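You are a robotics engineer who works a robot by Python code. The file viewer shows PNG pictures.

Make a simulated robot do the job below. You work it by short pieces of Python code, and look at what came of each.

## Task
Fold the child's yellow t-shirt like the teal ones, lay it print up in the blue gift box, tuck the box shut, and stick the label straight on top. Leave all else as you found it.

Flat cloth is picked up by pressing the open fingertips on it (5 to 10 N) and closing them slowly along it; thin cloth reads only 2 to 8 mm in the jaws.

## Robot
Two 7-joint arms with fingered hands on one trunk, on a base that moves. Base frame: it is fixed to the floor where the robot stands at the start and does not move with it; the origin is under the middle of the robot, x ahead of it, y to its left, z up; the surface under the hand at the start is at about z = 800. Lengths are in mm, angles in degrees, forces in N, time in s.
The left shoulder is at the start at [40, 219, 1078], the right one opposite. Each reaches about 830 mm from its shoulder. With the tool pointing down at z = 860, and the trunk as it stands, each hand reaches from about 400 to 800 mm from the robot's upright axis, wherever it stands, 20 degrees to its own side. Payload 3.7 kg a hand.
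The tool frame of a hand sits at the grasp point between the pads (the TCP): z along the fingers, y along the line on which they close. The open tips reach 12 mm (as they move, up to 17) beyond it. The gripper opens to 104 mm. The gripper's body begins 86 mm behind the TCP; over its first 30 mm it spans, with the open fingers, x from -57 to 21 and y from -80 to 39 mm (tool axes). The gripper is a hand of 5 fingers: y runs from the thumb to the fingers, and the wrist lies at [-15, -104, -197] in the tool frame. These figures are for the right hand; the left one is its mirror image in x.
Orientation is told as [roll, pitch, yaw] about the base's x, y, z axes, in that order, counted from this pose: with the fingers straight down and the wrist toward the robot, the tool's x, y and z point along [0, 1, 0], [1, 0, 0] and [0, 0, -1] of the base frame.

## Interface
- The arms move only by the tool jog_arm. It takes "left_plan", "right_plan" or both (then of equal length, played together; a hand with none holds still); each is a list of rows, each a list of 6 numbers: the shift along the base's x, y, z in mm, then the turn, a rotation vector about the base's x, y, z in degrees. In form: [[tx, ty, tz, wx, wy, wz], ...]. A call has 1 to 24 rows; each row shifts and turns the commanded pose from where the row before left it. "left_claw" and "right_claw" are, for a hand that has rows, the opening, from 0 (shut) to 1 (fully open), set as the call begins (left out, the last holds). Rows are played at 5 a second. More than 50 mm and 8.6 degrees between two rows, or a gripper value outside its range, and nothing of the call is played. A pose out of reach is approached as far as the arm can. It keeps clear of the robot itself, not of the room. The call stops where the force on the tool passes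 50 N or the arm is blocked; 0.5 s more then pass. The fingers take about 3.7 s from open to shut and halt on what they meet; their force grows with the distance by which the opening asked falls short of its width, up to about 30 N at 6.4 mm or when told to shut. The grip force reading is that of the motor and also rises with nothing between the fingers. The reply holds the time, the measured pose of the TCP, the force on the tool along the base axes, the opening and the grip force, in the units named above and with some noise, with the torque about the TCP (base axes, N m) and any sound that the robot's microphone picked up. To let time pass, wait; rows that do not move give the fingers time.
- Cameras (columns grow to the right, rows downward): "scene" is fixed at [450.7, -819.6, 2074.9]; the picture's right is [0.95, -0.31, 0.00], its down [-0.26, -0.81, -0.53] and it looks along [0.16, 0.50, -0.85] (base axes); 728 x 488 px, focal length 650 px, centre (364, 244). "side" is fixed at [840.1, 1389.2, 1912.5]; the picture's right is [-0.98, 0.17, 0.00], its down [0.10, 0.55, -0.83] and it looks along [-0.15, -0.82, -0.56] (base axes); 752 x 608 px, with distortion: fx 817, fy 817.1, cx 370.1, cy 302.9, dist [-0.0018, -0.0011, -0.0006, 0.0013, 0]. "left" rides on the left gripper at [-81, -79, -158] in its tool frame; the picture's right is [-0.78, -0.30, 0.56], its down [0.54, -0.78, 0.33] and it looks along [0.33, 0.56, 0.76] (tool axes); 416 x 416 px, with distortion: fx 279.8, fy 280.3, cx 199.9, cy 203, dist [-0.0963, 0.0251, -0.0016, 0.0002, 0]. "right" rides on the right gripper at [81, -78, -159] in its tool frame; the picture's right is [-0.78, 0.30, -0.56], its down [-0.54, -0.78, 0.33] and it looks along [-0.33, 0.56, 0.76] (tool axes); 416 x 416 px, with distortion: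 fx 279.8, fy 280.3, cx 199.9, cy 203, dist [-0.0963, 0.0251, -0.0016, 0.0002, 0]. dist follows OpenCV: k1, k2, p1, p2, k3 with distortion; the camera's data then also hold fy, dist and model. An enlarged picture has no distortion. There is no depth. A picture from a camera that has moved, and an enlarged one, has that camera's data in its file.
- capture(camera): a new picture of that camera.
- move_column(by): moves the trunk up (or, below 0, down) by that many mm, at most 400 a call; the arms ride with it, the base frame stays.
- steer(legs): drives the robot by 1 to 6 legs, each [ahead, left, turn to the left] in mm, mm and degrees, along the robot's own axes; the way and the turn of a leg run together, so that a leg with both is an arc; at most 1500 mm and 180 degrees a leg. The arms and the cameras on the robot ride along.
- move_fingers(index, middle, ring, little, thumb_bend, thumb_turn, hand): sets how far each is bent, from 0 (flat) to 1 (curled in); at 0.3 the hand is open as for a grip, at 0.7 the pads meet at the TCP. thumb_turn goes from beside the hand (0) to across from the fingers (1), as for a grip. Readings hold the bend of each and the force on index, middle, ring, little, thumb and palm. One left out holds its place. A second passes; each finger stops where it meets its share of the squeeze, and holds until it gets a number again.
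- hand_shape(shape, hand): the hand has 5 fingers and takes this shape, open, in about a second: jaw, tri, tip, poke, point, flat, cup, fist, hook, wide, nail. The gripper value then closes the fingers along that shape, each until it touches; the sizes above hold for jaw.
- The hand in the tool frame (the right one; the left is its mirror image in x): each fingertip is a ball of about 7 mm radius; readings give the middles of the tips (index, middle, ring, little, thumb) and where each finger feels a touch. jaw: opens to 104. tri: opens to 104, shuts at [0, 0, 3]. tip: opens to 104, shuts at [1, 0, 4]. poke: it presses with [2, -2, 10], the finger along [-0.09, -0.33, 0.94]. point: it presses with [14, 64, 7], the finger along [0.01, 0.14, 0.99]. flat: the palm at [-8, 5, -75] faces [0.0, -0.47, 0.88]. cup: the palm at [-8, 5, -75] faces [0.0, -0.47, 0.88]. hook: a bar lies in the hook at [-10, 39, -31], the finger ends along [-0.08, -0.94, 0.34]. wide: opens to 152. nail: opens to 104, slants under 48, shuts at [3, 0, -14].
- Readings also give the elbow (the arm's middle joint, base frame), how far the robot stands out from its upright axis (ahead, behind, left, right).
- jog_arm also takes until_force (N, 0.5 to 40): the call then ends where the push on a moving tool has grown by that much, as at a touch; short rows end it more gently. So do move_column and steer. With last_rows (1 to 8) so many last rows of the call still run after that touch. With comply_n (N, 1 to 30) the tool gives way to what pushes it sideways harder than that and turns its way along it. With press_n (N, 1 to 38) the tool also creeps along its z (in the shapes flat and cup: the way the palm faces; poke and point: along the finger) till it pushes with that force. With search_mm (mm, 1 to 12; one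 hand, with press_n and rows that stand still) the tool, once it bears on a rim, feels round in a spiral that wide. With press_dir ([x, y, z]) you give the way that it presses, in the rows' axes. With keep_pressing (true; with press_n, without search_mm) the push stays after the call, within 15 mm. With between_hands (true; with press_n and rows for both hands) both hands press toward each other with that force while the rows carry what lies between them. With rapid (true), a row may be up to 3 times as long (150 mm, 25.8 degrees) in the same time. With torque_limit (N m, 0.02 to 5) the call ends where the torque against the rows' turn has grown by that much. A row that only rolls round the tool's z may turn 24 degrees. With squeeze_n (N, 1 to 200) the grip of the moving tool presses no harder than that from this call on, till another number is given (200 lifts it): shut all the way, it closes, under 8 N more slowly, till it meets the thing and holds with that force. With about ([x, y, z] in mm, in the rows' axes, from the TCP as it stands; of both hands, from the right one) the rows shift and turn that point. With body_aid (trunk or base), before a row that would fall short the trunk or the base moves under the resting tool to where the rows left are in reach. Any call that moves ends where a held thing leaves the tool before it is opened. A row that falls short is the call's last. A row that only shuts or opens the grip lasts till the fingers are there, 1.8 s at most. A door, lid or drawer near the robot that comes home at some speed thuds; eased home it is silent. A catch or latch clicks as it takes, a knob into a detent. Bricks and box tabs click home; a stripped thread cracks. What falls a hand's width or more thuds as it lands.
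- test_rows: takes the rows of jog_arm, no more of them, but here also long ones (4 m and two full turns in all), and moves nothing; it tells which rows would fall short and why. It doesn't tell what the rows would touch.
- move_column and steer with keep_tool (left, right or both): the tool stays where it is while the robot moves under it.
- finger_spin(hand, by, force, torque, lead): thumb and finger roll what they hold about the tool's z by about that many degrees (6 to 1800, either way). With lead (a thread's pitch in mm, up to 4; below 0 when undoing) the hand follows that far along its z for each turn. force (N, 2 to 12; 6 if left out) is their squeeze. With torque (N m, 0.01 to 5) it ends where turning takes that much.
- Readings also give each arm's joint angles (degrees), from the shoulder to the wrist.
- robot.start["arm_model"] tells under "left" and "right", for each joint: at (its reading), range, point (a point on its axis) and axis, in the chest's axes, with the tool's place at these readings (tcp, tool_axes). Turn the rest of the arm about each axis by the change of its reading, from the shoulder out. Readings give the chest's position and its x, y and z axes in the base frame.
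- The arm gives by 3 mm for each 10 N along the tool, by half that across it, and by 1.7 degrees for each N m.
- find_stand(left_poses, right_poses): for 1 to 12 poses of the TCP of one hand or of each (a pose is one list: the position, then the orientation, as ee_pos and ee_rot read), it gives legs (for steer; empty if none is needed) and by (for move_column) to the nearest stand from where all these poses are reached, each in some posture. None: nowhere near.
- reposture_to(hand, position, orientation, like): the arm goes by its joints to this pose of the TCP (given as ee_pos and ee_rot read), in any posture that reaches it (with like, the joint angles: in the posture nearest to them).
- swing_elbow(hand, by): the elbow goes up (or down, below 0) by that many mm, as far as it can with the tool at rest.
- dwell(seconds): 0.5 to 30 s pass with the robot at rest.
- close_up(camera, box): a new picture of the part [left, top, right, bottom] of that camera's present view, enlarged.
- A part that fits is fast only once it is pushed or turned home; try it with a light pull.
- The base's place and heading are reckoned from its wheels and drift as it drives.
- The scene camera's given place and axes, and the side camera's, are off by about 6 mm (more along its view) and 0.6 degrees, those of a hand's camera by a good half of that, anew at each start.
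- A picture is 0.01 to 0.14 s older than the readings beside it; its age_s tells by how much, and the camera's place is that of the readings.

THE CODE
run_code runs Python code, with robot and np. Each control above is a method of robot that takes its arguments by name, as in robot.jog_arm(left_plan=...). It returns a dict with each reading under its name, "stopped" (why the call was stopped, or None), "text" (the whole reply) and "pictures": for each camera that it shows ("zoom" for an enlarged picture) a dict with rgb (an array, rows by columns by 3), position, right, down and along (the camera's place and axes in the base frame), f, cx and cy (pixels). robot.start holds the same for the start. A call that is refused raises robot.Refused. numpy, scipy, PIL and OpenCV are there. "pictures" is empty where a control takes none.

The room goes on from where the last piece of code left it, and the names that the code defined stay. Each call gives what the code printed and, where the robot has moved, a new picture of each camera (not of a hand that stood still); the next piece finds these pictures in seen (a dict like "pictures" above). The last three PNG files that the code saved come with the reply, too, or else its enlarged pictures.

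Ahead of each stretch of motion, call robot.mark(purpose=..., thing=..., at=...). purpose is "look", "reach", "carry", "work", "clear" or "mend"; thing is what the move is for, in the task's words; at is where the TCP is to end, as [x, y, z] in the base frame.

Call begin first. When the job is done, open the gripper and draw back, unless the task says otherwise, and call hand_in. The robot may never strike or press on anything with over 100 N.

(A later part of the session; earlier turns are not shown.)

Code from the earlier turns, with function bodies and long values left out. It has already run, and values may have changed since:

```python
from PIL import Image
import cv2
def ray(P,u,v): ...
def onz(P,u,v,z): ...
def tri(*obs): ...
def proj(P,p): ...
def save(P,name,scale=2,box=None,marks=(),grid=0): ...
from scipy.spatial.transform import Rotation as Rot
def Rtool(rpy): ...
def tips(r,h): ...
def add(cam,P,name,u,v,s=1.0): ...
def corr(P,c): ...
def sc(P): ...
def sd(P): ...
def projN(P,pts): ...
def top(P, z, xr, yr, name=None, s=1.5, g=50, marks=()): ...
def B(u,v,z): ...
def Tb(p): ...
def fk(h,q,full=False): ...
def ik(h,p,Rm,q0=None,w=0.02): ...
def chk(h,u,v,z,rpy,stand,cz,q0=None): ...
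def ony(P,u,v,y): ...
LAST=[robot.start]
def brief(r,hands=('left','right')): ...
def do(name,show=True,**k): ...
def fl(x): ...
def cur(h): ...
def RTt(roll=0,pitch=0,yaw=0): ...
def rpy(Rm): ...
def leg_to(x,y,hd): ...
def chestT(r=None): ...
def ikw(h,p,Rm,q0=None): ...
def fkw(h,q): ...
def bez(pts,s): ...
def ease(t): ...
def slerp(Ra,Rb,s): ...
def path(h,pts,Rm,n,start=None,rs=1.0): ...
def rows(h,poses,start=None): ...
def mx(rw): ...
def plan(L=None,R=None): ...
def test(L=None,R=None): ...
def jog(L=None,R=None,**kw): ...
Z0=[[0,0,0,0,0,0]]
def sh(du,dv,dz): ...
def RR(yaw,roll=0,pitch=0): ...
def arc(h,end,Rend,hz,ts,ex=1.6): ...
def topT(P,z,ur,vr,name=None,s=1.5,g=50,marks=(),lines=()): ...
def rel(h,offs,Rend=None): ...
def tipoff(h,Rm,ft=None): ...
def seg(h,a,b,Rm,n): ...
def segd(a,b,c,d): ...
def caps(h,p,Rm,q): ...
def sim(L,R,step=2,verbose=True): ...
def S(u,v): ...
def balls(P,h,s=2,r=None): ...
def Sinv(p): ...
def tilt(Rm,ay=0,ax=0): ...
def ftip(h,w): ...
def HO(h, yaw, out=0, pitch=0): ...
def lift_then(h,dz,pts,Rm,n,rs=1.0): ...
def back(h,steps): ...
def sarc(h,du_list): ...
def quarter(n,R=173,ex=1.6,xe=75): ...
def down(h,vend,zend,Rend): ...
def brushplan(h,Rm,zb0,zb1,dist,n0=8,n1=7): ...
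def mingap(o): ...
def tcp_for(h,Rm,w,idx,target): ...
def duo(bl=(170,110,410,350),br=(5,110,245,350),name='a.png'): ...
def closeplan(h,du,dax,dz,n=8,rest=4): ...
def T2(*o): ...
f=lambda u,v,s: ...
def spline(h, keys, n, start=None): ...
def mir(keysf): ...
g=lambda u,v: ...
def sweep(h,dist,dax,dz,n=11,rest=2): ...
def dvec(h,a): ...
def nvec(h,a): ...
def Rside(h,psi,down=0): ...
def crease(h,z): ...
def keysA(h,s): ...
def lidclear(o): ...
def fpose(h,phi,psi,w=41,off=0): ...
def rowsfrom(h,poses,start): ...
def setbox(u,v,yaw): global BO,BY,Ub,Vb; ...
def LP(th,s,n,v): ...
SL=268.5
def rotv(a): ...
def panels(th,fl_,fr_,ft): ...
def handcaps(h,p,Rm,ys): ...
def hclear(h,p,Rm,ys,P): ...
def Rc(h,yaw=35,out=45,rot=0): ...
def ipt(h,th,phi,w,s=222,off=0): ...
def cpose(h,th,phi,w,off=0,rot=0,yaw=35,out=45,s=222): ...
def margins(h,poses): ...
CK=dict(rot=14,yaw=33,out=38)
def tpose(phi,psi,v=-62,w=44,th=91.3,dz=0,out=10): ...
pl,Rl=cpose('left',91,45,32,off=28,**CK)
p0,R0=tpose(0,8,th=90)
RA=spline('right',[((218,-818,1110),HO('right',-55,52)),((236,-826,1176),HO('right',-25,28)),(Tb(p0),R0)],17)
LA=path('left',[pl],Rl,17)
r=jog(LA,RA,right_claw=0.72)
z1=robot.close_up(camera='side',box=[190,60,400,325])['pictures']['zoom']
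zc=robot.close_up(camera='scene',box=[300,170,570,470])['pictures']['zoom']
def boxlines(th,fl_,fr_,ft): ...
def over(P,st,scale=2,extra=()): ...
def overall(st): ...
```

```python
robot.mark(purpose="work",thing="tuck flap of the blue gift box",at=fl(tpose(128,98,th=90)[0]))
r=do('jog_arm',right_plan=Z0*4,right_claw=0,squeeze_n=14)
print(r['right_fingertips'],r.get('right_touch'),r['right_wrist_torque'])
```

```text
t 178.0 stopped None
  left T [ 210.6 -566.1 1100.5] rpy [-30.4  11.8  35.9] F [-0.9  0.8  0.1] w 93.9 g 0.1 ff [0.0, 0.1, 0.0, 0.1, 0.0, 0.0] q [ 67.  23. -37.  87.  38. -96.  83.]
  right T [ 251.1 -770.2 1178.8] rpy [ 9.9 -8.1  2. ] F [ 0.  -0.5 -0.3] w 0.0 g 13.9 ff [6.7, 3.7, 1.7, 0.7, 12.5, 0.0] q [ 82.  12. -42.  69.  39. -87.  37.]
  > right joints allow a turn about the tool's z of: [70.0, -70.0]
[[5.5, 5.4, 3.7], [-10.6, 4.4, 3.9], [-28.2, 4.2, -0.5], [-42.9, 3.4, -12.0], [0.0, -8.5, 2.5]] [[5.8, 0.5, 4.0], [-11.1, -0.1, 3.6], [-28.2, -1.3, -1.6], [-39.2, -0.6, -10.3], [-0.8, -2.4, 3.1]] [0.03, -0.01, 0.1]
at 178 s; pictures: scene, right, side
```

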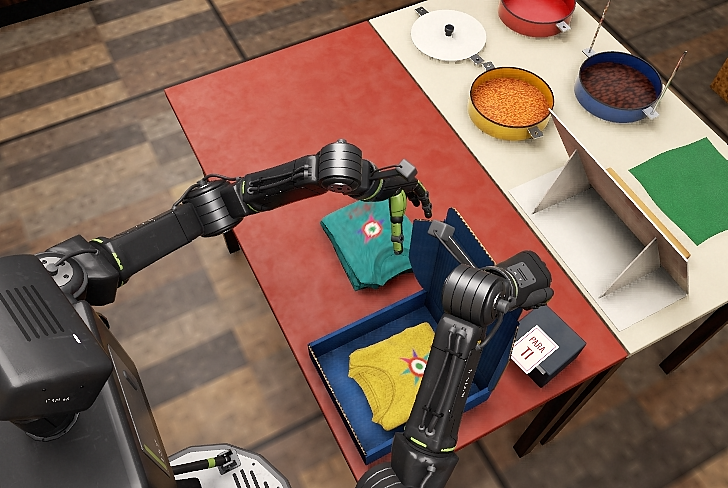

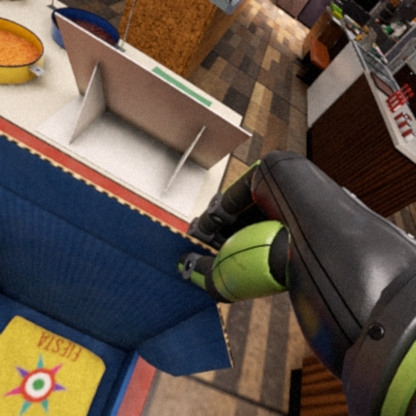

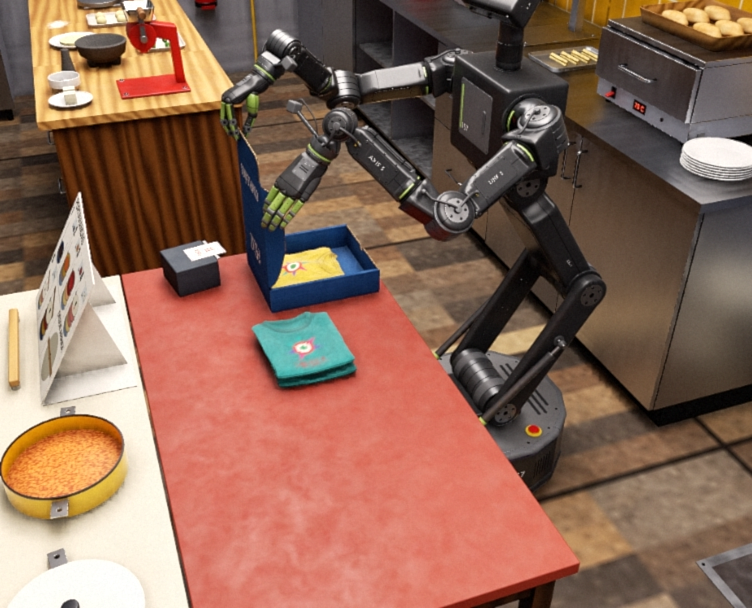

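```python
def tp(f_): return tpose(f_,8+f_*90/128,dz=3*min(1,f_/12),th=90)
RB=[tp(70*ease(i/11)) for i in range(1,12)]
k=rows('right',RB,start=tp(0));print(mx(k))
r=do('jog_arm',right_plan=k)
print(r['right_fingertips'],r.get('right_touch'),r['right_wrist_torque'])
z1=robot.close_up(camera='side',box=[190,60,400,325])['pictures']['zoom']
zc=robot.close_up(camera='scene',box=[300,170,570,470])['pictures']['zoom']
Image.fromarray(over(sd(z1),(90,44,50,70),1.5)).save('a.png');Image.fromarray(over(sc(zc),(90,44,50,70),1.5)).save('b.png')
```

```text
(np.float64(6.5), np.float64(5.9))
t 180.7 stopped None
  left T [ 210.1 -566.1 1100.8] rpy [-30.5  11.8  35.9] F [-0.8  1.1 -0.2] w 92.1 g 0.0 ff [0.0, 0.1, 0.0, 0.0, 0.0, 0.0] q [ 67.  23. -37.  86.  38. -96.  82.]
  right T [ 207.5 -771.3 1156.7] rpy [  9.5 -58.2   2.3] F [-1.7  0.1 11.7] w 0.0 g 13.9 ff [10.1, 6.3, 4.1, 1.5, 11.7, 0.0] q [ 50.  26. -47. 110. -15. -55.  63.]
  > right joints allow a turn about the tool's z of: [90.0, -330.0]
[[8.2, 7.2, 5.0], [-11.1, 6.9, 4.1], [-27.2, 6.7, 1.6], [-42.9, 3.4, -12.0], [2.0, -5.5, 2.5]] [[8.8, 3.1, 5.5], [-11.2, 2.4, 4.4], [-28.1, 2.0, 1.7], [-39.1, 2.4, -10.1], [2.0, -0.4, 1.9]] [-0.11, -0.18, -0.02]
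at 181 s; pictures: scene, right, side, a.png, b.png
```

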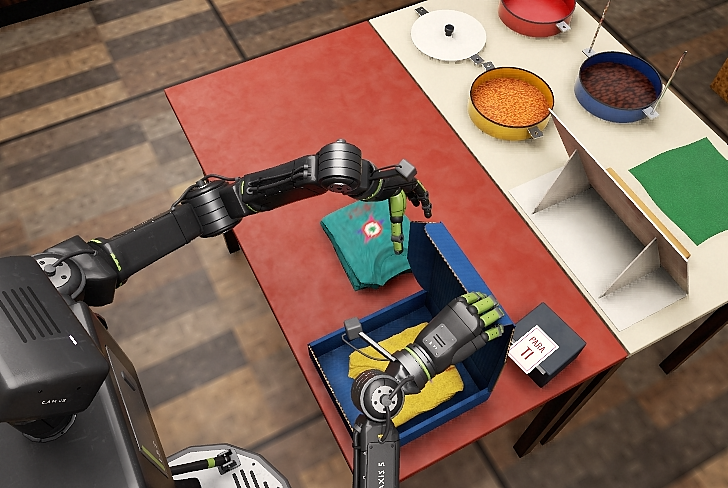

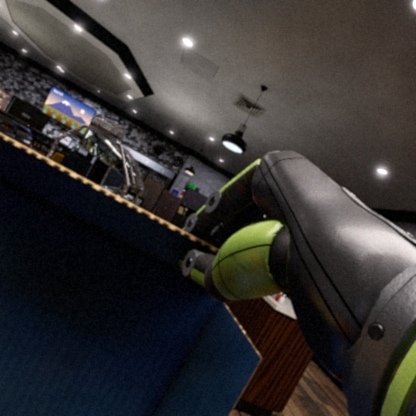

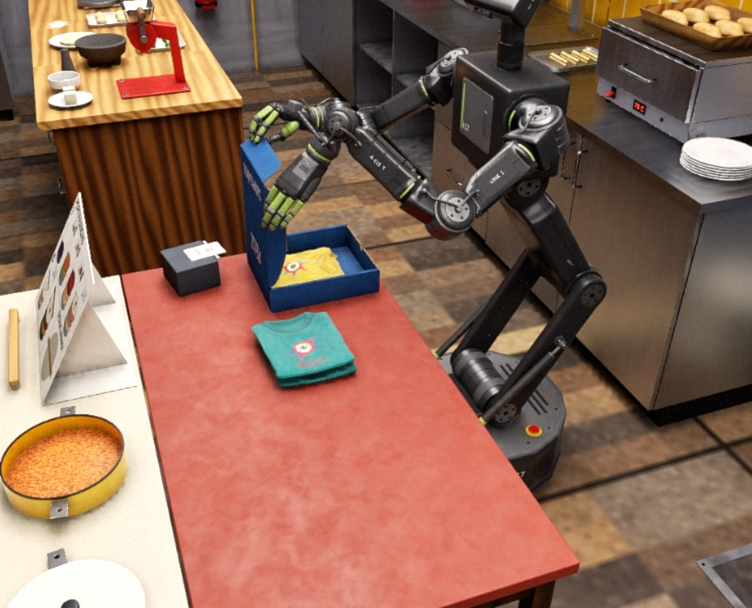

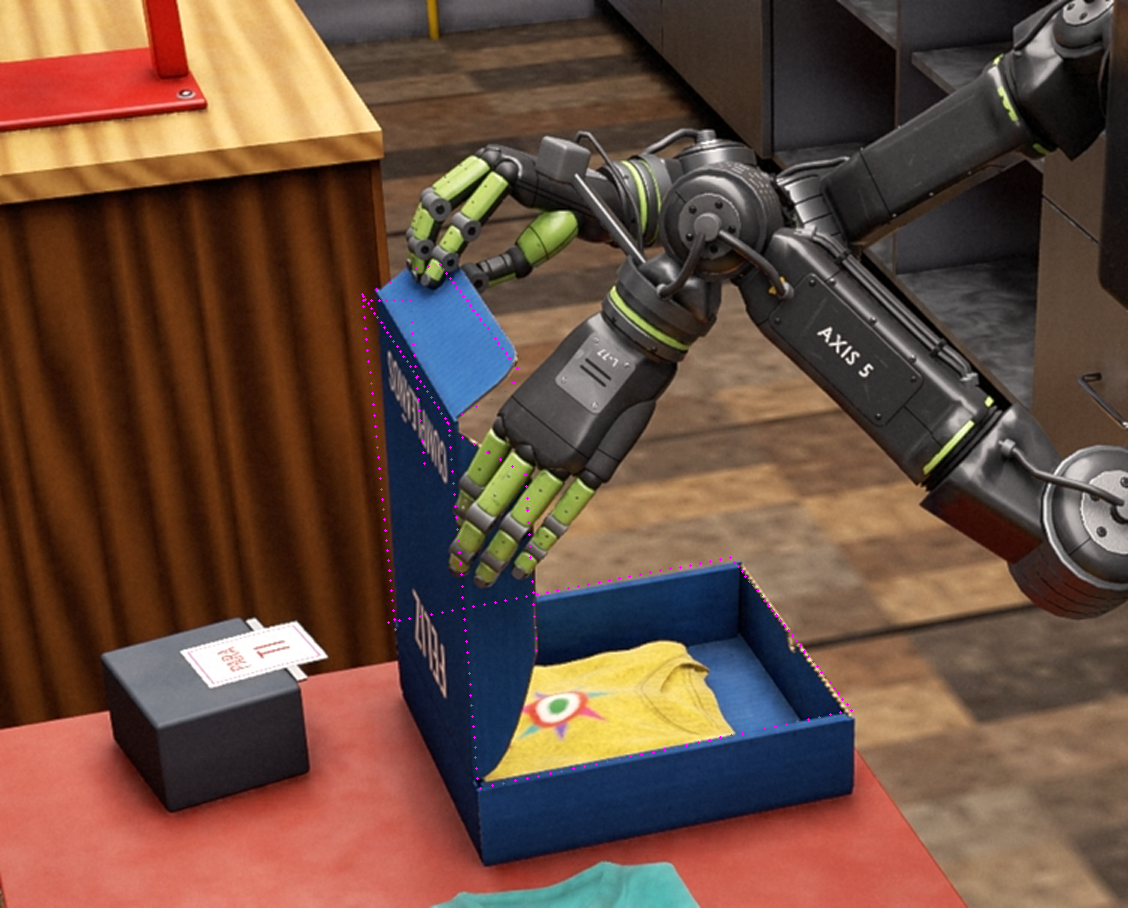

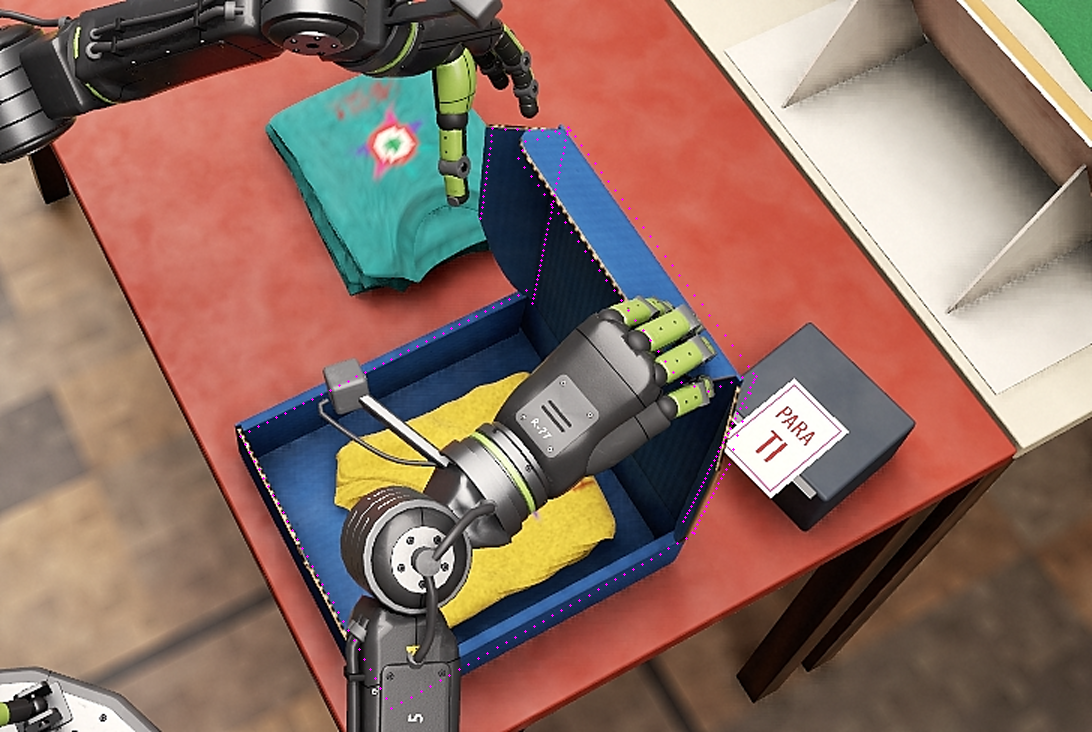

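```python
def tp2(f_):
    t=(f_-70)/54;return tpose(f_,8+f_*92/128,dz=3+1.5*t,th=90-0.6*t,w=44-2.5*t)
RB=[tp2(70+54*ease(i/9)) for i in range(1,10)]
k=rows('right',RB,start=tp(70));print(mx(k))
r=do('jog_arm',right_plan=k)
print(r['right_fingertips'],r.get('right_touch'),r['right_wrist_torque'])
z1=robot.close_up(camera='side',box=[190,60,400,325])['pictures']['zoom']
zc=robot.close_up(camera='scene',box=[300,170,570,470])['pictures']['zoom']
setbox(245,-706,0.5)
Image.fromarray(over(sd(z1),(89.5,44,50,125),1.5)).save('a.png');Image.fromarray(over(sc(zc),(89.5,44,50,125),1.5)).save('b.png')
```

```text
(np.float64(6.1), np.float64(5.7))
t 183.1 stopped None
  left T [ 209.8 -565.5 1100.9] rpy [-30.5  11.8  35.9] F [-0.9  0.9  0. ] w 92.7 g 0.1 ff [0.0, 0.1, 0.0, 0.1, 0.1, 0.0] q [ 67.  23. -37.  86.  38. -96.  82.]
  right T [ 211.8 -770.9 1116.1] rpy [-170.1  -81.5 -178.3] F [-0.9  1.5 12.9] w 0.0 g 14.1 ff [10.5, 8.9, 5.7, 0.2, 13.6, 0.1] q [  36.   19.  -49.   83. -114.  -48.  136.]
  > right joints allow a turn about the tool's z of: [80.0, -290.0]
[[7.1, 6.6, 5.1], [-11.7, 9.3, 5.1], [-27.9, 8.1, 2.1], [-41.7, 4.0, -12.4], [1.6, -7.3, 3.3]] [[6.9, 2.6, 6.0], [-12.4, 5.2, 8.6], [-29.2, 3.4, 3.2], None, [1.1, -4.7, -3.9]] [-0.12, -0.33, -0.08]
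at 183 s; pictures: scene, right, side, a.png, b.png
```

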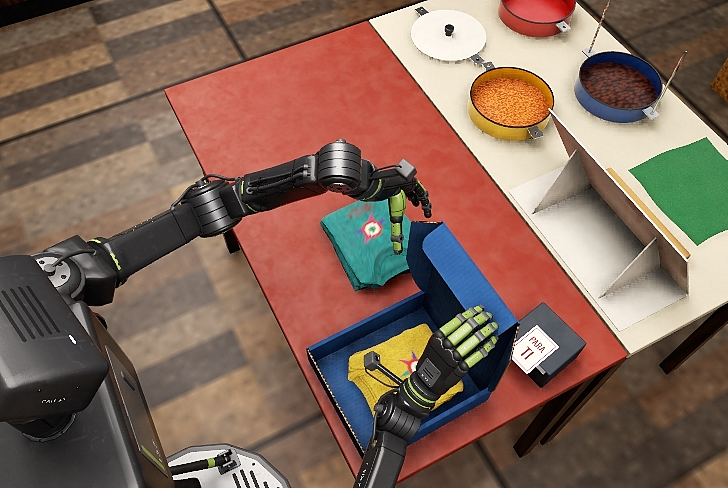

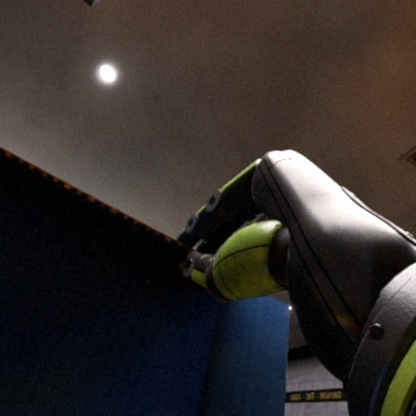

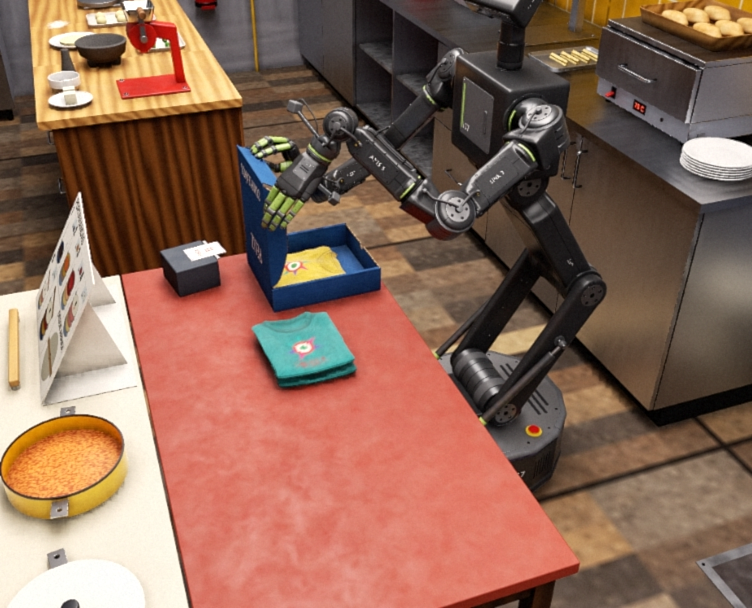

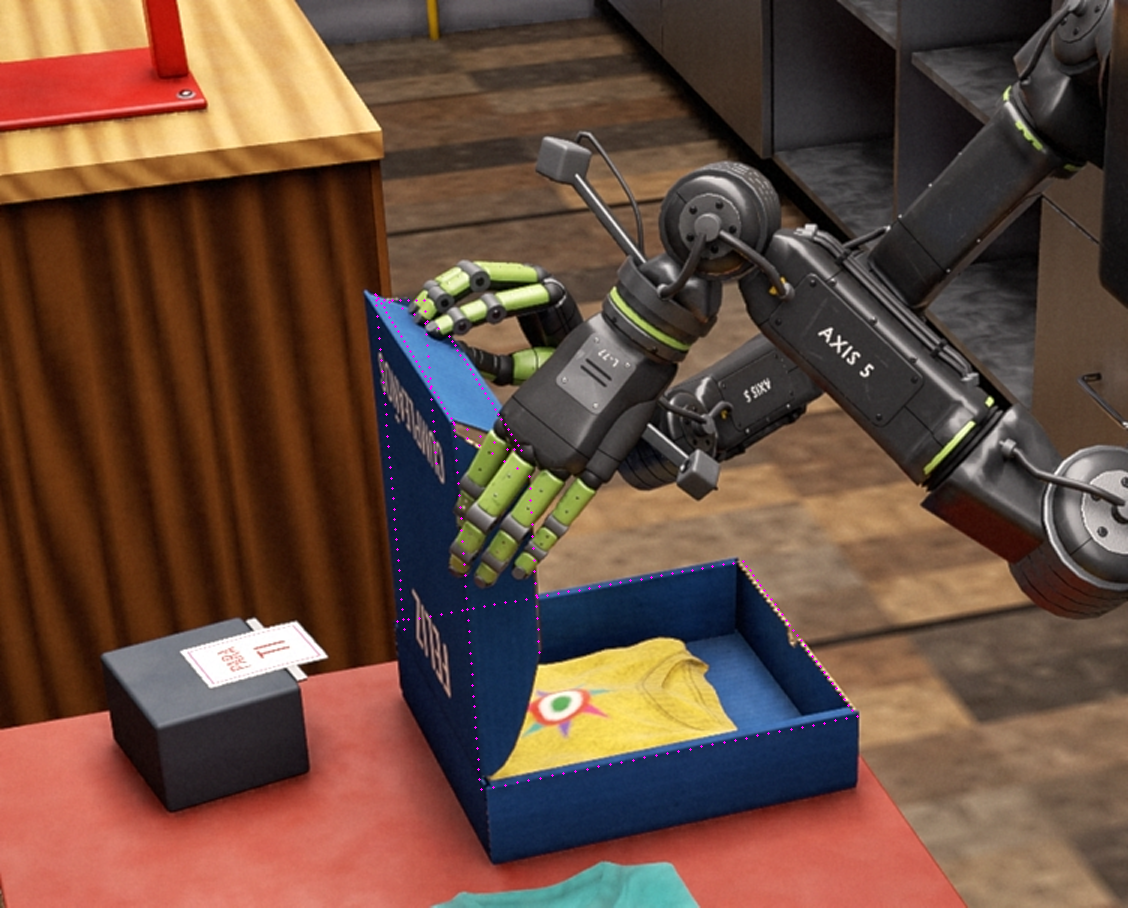

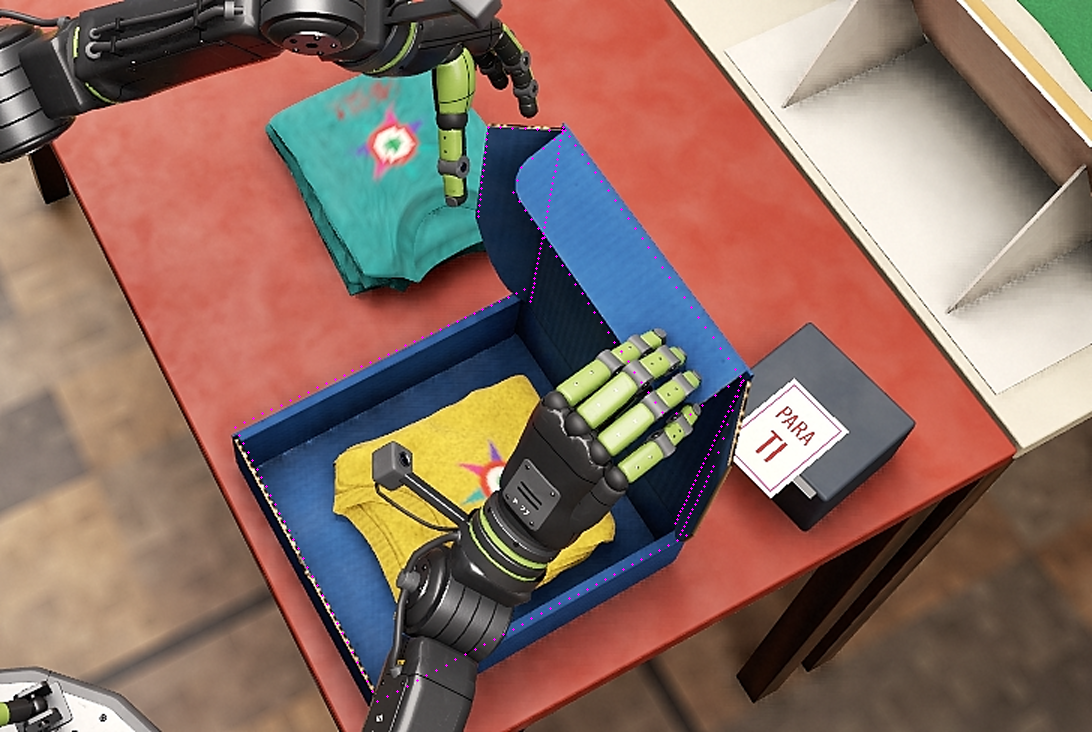

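```python
robot.mark(purpose="clear",thing="tuck flap of the blue gift box",at=fl(cur('right')[0]))
r=do('move_fingers',hand='right',index=0.42,middle=0.22,ring=0.22,little=0.22,thumb_bend=0.22)
print(r['right_fingertips'],r['right_bend'])
```

```text
t 184.4 stopped None
  left T [ 210.6 -566.3 1100.6] rpy [-30.4  11.8  35.9] F [-0.8  0.9  0. ] w 93.6 g 0.1 ff [0.0, 0.0, 0.1, 0.0, 0.0, 0.1] q [ 67.  23. -37.  86.  38. -96.  83.]
  right T [ 213.7 -772.6 1107.7] rpy [-172.   -82.9 -176.4] F [-0.8 -1.1  1.8] w 84.6 g 0.8 ff [1.9, 0.1, 0.0, 0.0, 0.0, 0.1] q [  35.   20.  -49.   83. -113.  -47.  136.]
[[10.0, 33.4, 7.1], [-9.6, 40.8, 10.9], [-30.9, 40.8, 6.2], [-46.1, 29.4, -9.5], [-8.4, -63.2, -1.5]] [0.47, 0.42, 0.43, 0.53, 0.37, 1.0]
at 185 s; pictures: scene, right, side
```

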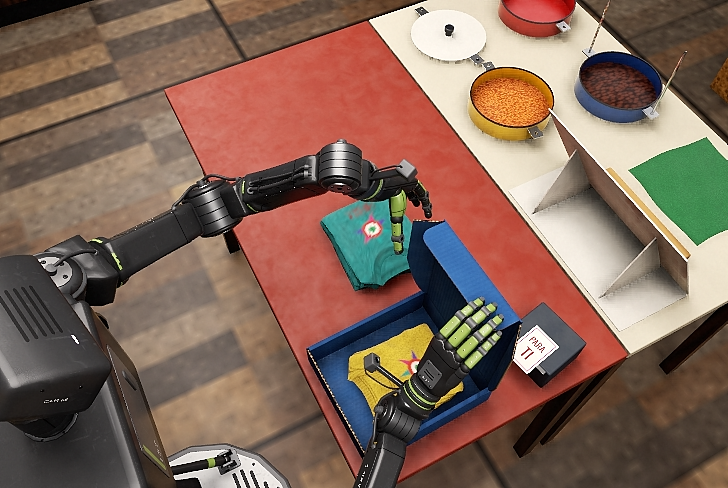

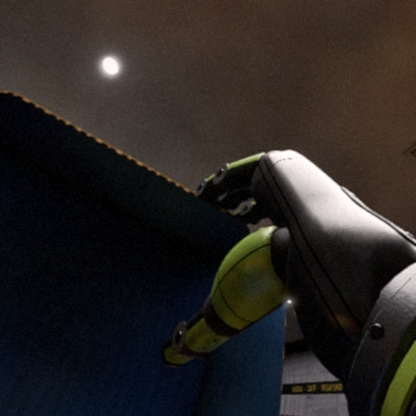

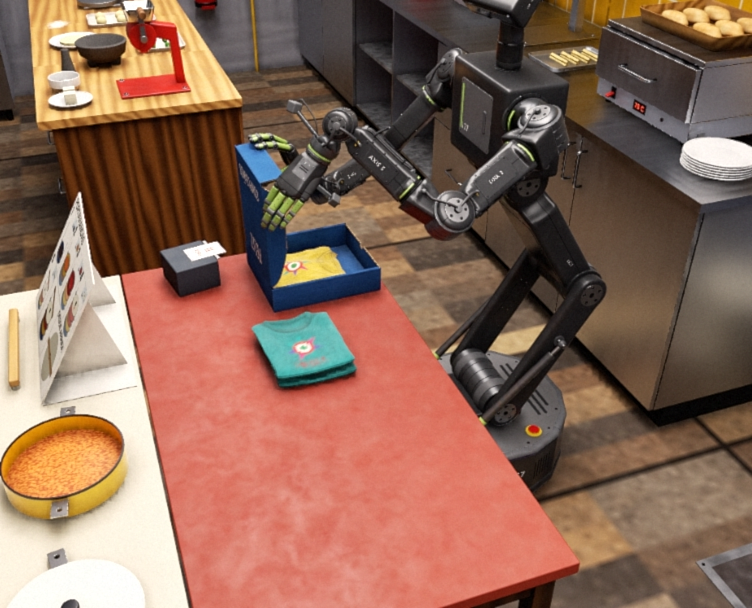

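```python
z1=robot.close_up(camera='side',box=[190,60,400,325])['pictures']['zoom']
zc=robot.close_up(camera='scene',box=[300,170,570,470])['pictures']['zoom']
setbox(243,-708,2)
Image.fromarray(over(sd(z1),(89.5,44,50,72),1.5)).save('a.png');Image.fromarray(over(sc(zc),(89.5,44,50,72),1.5)).save('b.png')
Image.fromarray(np.hstack([over(robot.capture(camera=h)['pictures'][h],(89.5,44,50,72),1.9) for h in('left','right')])).save('c.png')
```

```text
at 185 s; pictures: a.png, b.png, c.png
```

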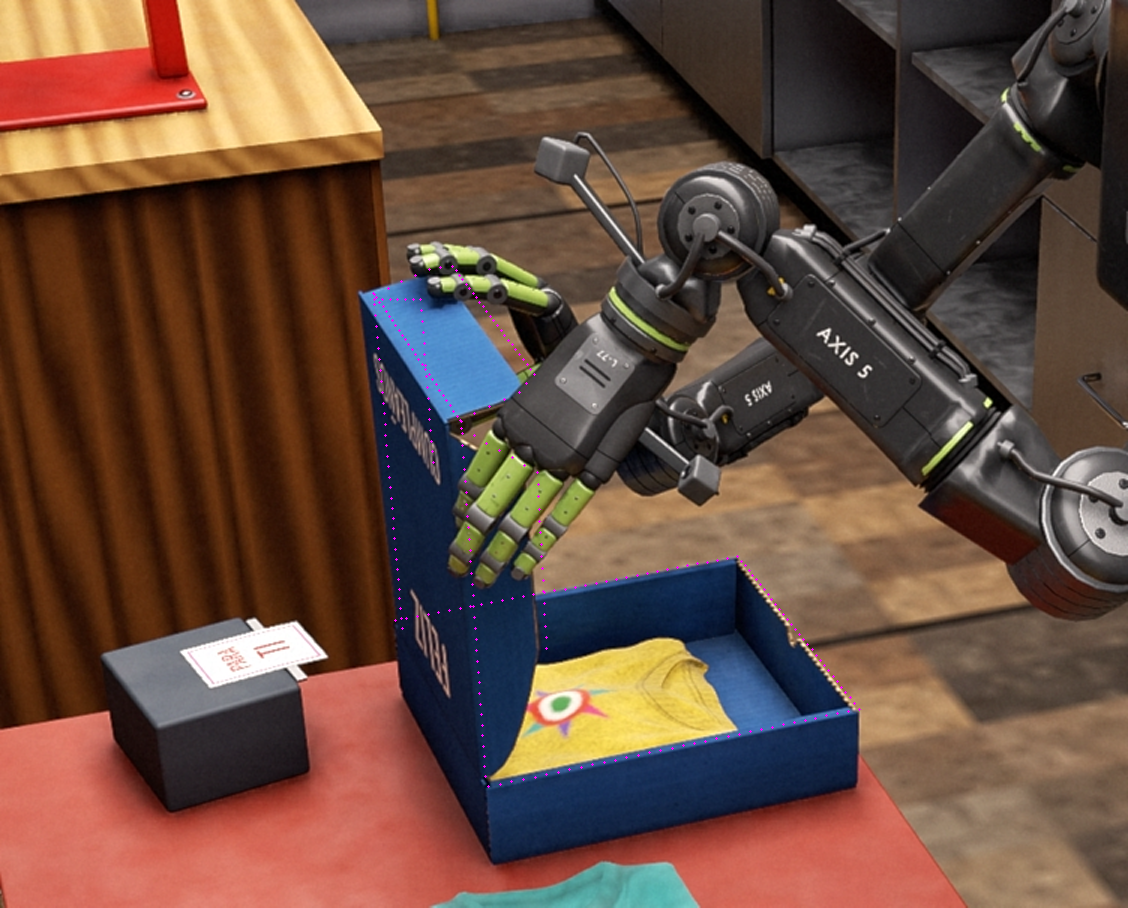

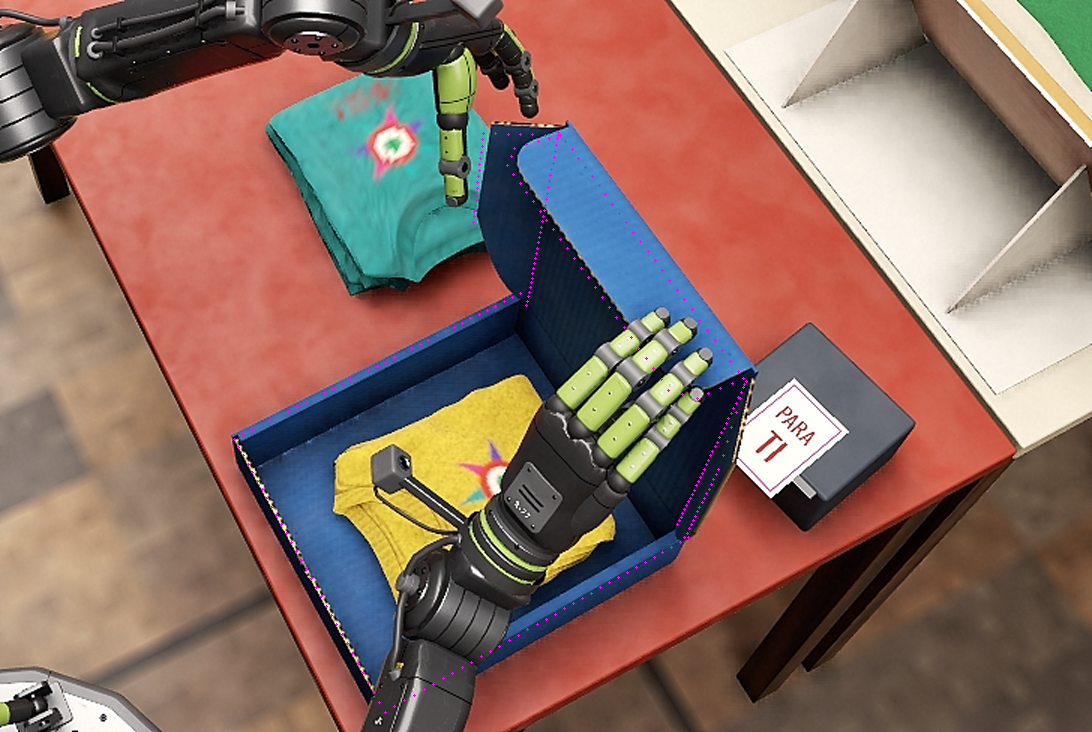

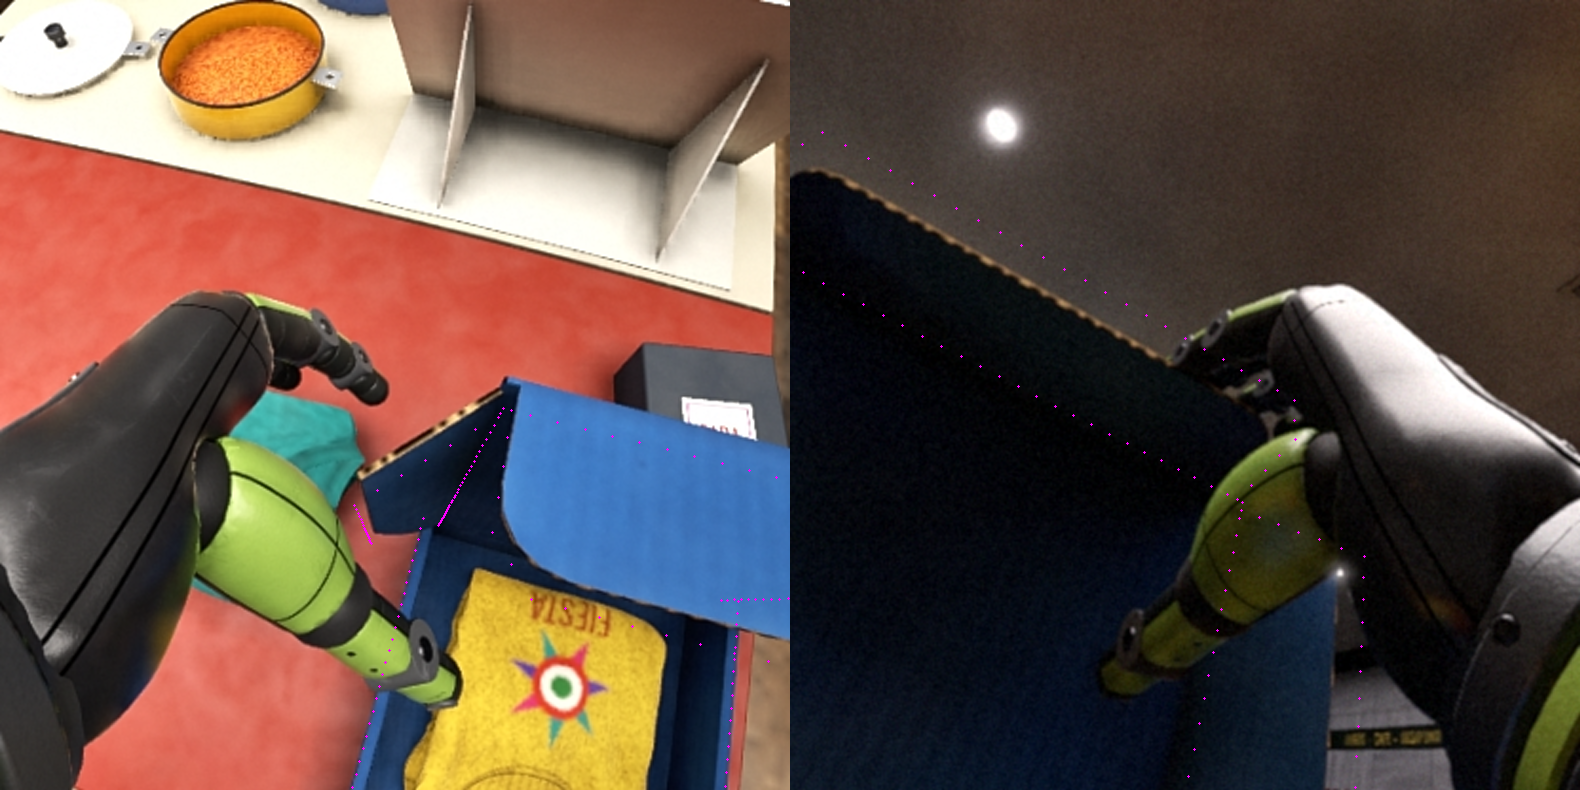

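```python
IT=np.array([6.1,42.6,3.7]);YS=[43,73,71,63,65]
pr,Rr=cpose('right',90.5,50,32,off=10,**CK);pl,Rl=cpose('left',90.5,44,32,off=10,**CK)
pc,Rc0=cur('right');print(Tb(pr),Tb(pl),np.degrees(np.linalg.norm(Rot.from_matrix(Rr@Rc0.T).as_rotvec())))
RA=spline('right',[((205,-776,1128),slerp(Rc0,Rr,0.06)),((183,-808,1140),slerp(Rc0,Rr,0.4)),((186,-842,1128),slerp(Rc0,Rr,0.78)),(Tb(pr),Rr)],24)
LA=[cur('left')]*14+path('left',[pl],Rl,10)
for ft in (72,85):
    PP=panels(91,44,50,ft)
    print([hclear('right',p,Rm,YS,PP) for p,Rm in RA])
print([hclear('left',p,Rm,YS,PP) for p,Rm in LA[13:]])
o=sim(LA,RA,step=3)
t=test(LA,RA)
```

```text
[ 198.2 -838.8 1097.9] [ 192.9 -579.4 1097.8] 108.55157393793074
[(-6.0, 'f0'), (-0.4, 'f0'), (5.7, 'f0'), (10.1, 'f0'), (12.9, 'f0'), (14.9, 'f0'), (15.9, 'f0'), (16.3, 'f0'), (15.8, 'f0'), (14.7, 'f0'), (13.0, 'f0'), (11.3, 'f0'), (12.8, 'f0'), (17.4, 'f0'), (22.9, 'f0'), (18.6, 'f0'), (13.0, 'f0'), (7.9, 'f0'), (4.7, 'f0'), (5.4, 'f0'), (6.5, 'f0'), (7.0, 'f0'), (7.5, 'f0'), (7.5, 'f0')]
[(6.3, 'f0'), (11.7, 'f0'), (17.4, 'f0'), (21.9, 'f0'), (24.2, 'f0'), (26.1, 'f0'), (27.3, 'f0'), (27.8, 'f0'), (27.4, 'f0'), (26.1, 'f0'), (23.8, 'f0'), (20.8, 'f0'), (19.7, 'f0'), (21.4, 'f0'), (23.7, 'f0'), (18.6, 'f0'), (13.0, 'f0'), (7.9, 'f0'), (4.7, 'f0'), (5.4, 'f0'), (6.5, 'f0'), (7.0, 'f0'), (7.5, 'f0'), (7.5, 'f0')]
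[(23.2, 't1'), (23.9, 't1'), (24.7, 't2'), (23.9, 'f0'), (21.2, 'f0'), (18.3, 'f0'), (15.5, 'f0'), (12.8, 'f0'), (10.4, 'f0'), (8.6, 'f0'), (7.5, 'f0')]
2  l [ 211. -566. 1101.] e0 m24 r [ 208. -774. 1123.] e0 m44 gap 158 ('thumb', 'thumb')
5  l [ 211. -566. 1101.] e0 m28 r [ 198. -781. 1133.] e0 m43 gap 162 ('thumb', 'thumb')
8  l [ 211. -566. 1101.] e0 m31 r [ 186. -797. 1139.] e0 m32 gap 175 ('thumb', 'thumb')
11  l [ 211. -566. 1101.] e0 m33 r [ 183. -816. 1139.] e0 m27 gap 186 ('fore', 'cam')
14  l [ 210. -567. 1100.] e0 m35 r [ 185. -836. 1134.] e0 m30 gap 189 ('cam', 'cam')
17  l [ 204. -571. 1100.] e0 m36 r [ 187. -842. 1125.] e0 m23 gap 182 ('cam', 'cam')
20  l [ 197. -576. 1099.] e0 m37 r [ 193. -841. 1110.] e0 m24 gap 179 ('cam', 'cam')
23  l [ 193. -579. 1098.] e0 m38 r [ 198. -839. 1098.] e0 m27 gap 182 ('cam', 'cam')
{'left_plan': (np.float64(2.9), np.float64(0.0)), 'right_plan': (np.float64(7.5), np.float64(6.8))}
every row is in reach
left fingertips at the last pose, as now bent (base frame): [[769.0, -223.0, 1089.0], [777.0, -192.0, 1077.0], [763.0, -181.0, 1074.0], [740.0, -168.0, 1083.0], [686.0, -290.0, 1110.0]]
right fingertips at the last pose, as now bent (base frame): [[830.0, -511.0, 1088.0], [832.0, -526.0, 1073.0], [823.0, -546.0, 1068.0], [805.0, -558.0, 1078.0], [721.0, -486.0, 1107.0]]
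at 185 s; pictures: scene, right, side
```

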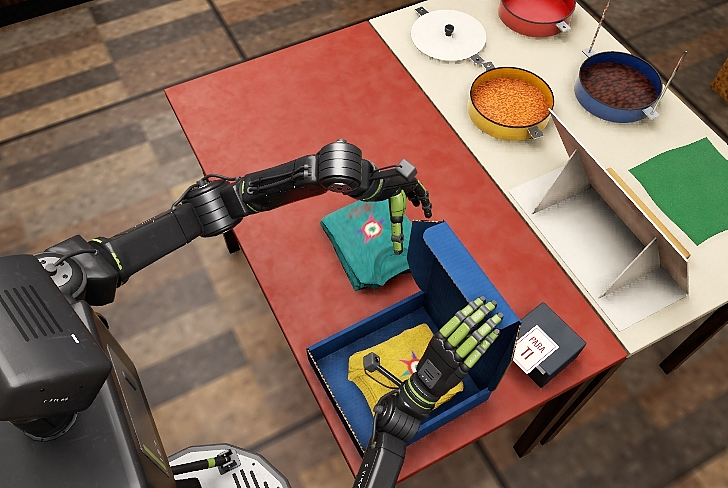

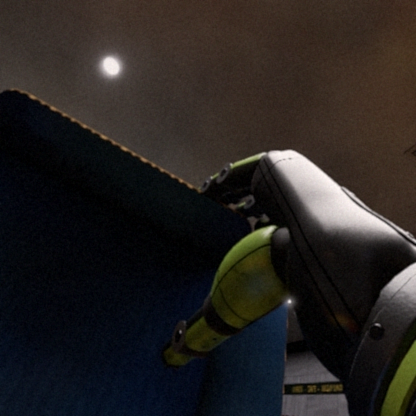

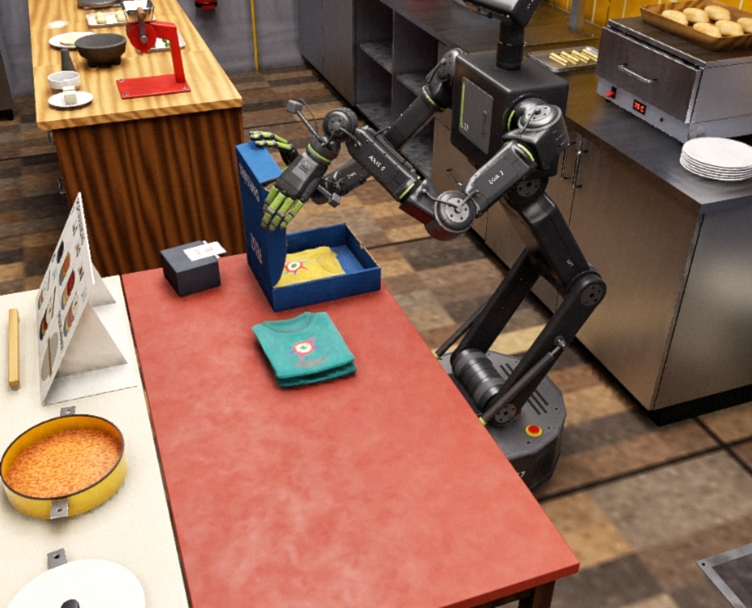

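```python
RA=spline('right',[((206,-776,1130),slerp(Rc0,Rr,0.06)),((186,-812,1142),slerp(Rc0,Rr,0.4)),((195,-851,1130),slerp(Rc0,Rr,0.78)),(Tb(pr),Rr)],22)
LA=[cur('left')]*12+path('left',[pl],Rl,10)
print([hclear('right',p,Rm,YS,panels(91,44,50,76))[0] for p,Rm in RA[::2]],{a:mx(b) for a,b in plan(LA,RA).items()})
robot.mark(purpose="reach",thing="side flaps of the blue gift box",at=fl(pr))
r=jog(LA,RA,squeeze_n=200)
print(r['left_fingertips'],r['right_fingertips'])
z1=robot.close_up(camera='side',box=[190,90,400,325])['pictures']['zoom']
zc=robot.close_up(camera='scene',box=[300,170,570,470])['pictures']['zoom']
```

```text
[-1.2, 12.9, 20.0, 22.5, 21.3, 18.9, 27.9, 24.7, 17.0, 13.2, 9.4] {'left_plan': (np.float64(2.9), np.float64(0.0)), 'right_plan': (np.float64(9.4), np.float64(7.3))}
t 189.8 stopped None
  left T [ 193.5 -579.2 1098.3] rpy [-30.4  11.8  35.9] F [-0.9  0.9  0. ] w 93.6 g 0.1 ff [0.0, 0.0, 0.0, 0.0, 0.0, 0.0] q [ 65.  23. -37.  91.  38. -99.  86.]
  right T [ 198.9 -837.2 1097.7] rpy [ 30.8  11.8 -31.5] F [-0.5 -0.4 -0.1] w 89.7 g 0.0 ff [0.0, 0.1, 0.0, 0.0, 0.0, 0.0] q [  58.   13.  -19.   90.   26. -104.   68.]
  > left joints allow a turn about the tool's z of: [150.0, -90.0]
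  > right joints allow a turn about the tool's z of: [90.0, -140.0]
[[-6.1, 42.6, 3.7], [11.2, 72.9, 2.5], [28.3, 70.7, -3.9], [46.2, 63.1, -22.6], [5.1, -65.2, -0.9]] [[8.2, 38.2, 7.6], [-11.1, 73.1, 1.5], [-28.5, 71.0, -3.5], [-46.0, 63.1, -23.2], [-8.7, -65.3, -2.1]]
at 190 s; pictures: scene, right, left, side, 263_zoom.png, 264_zoom.png
```

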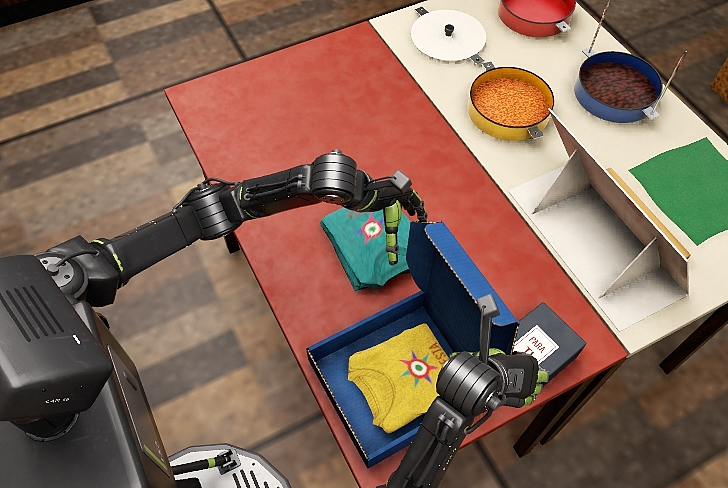

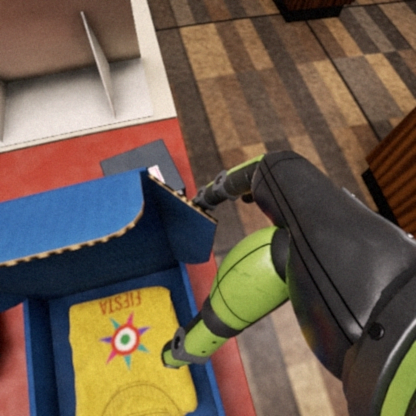

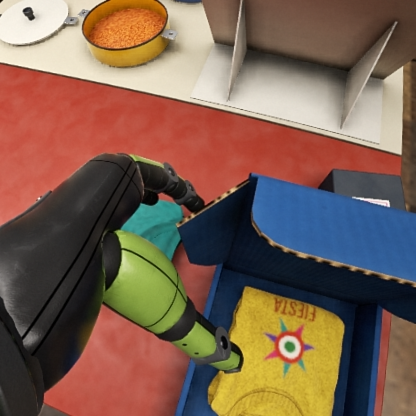

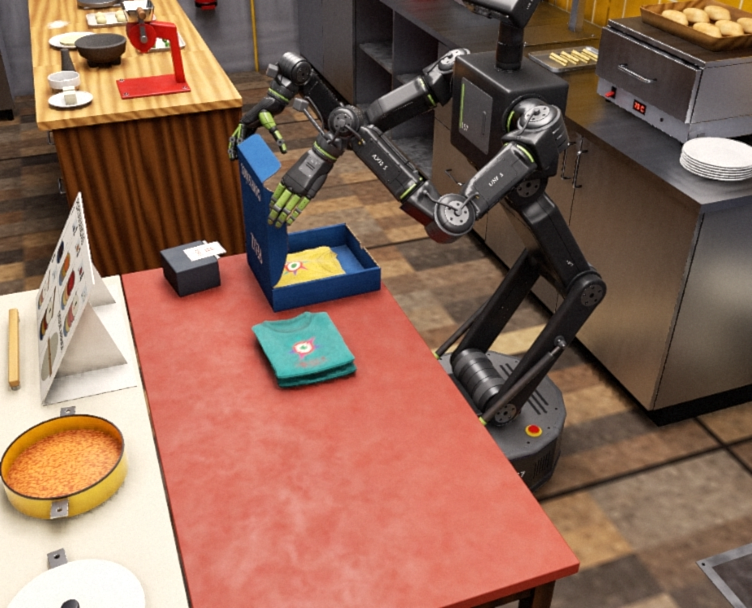

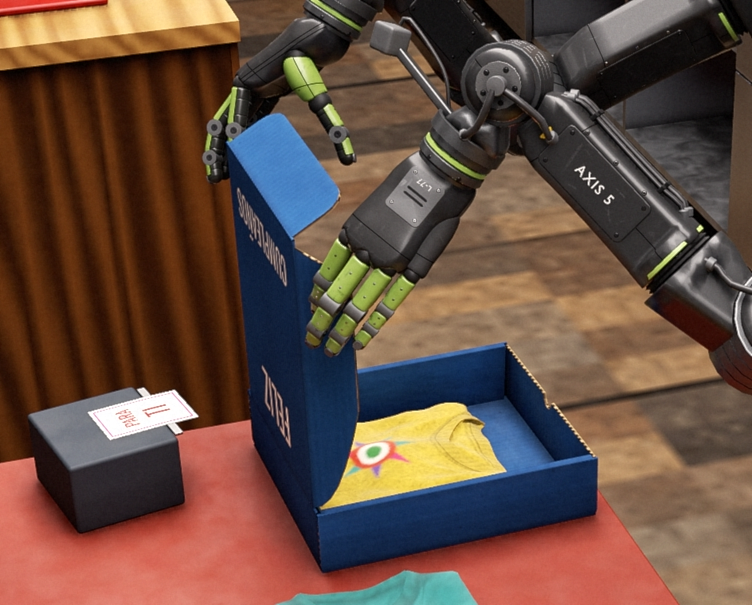

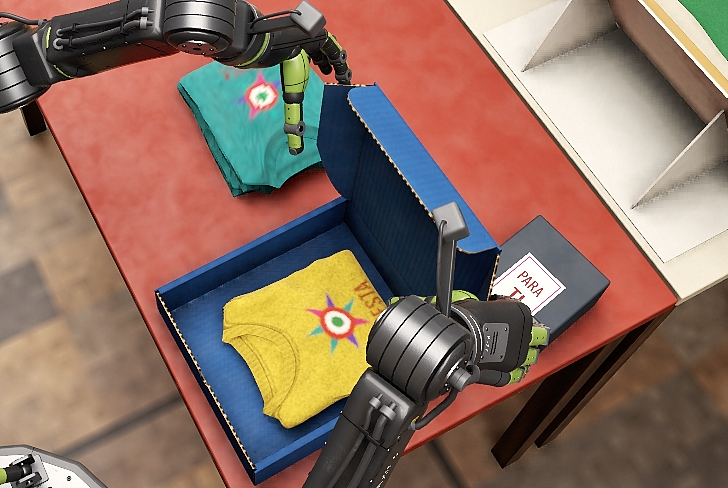

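```python
overall((91,44,50,80))
```

```text
at 190 s; pictures: c.png, a.png, b.png
```

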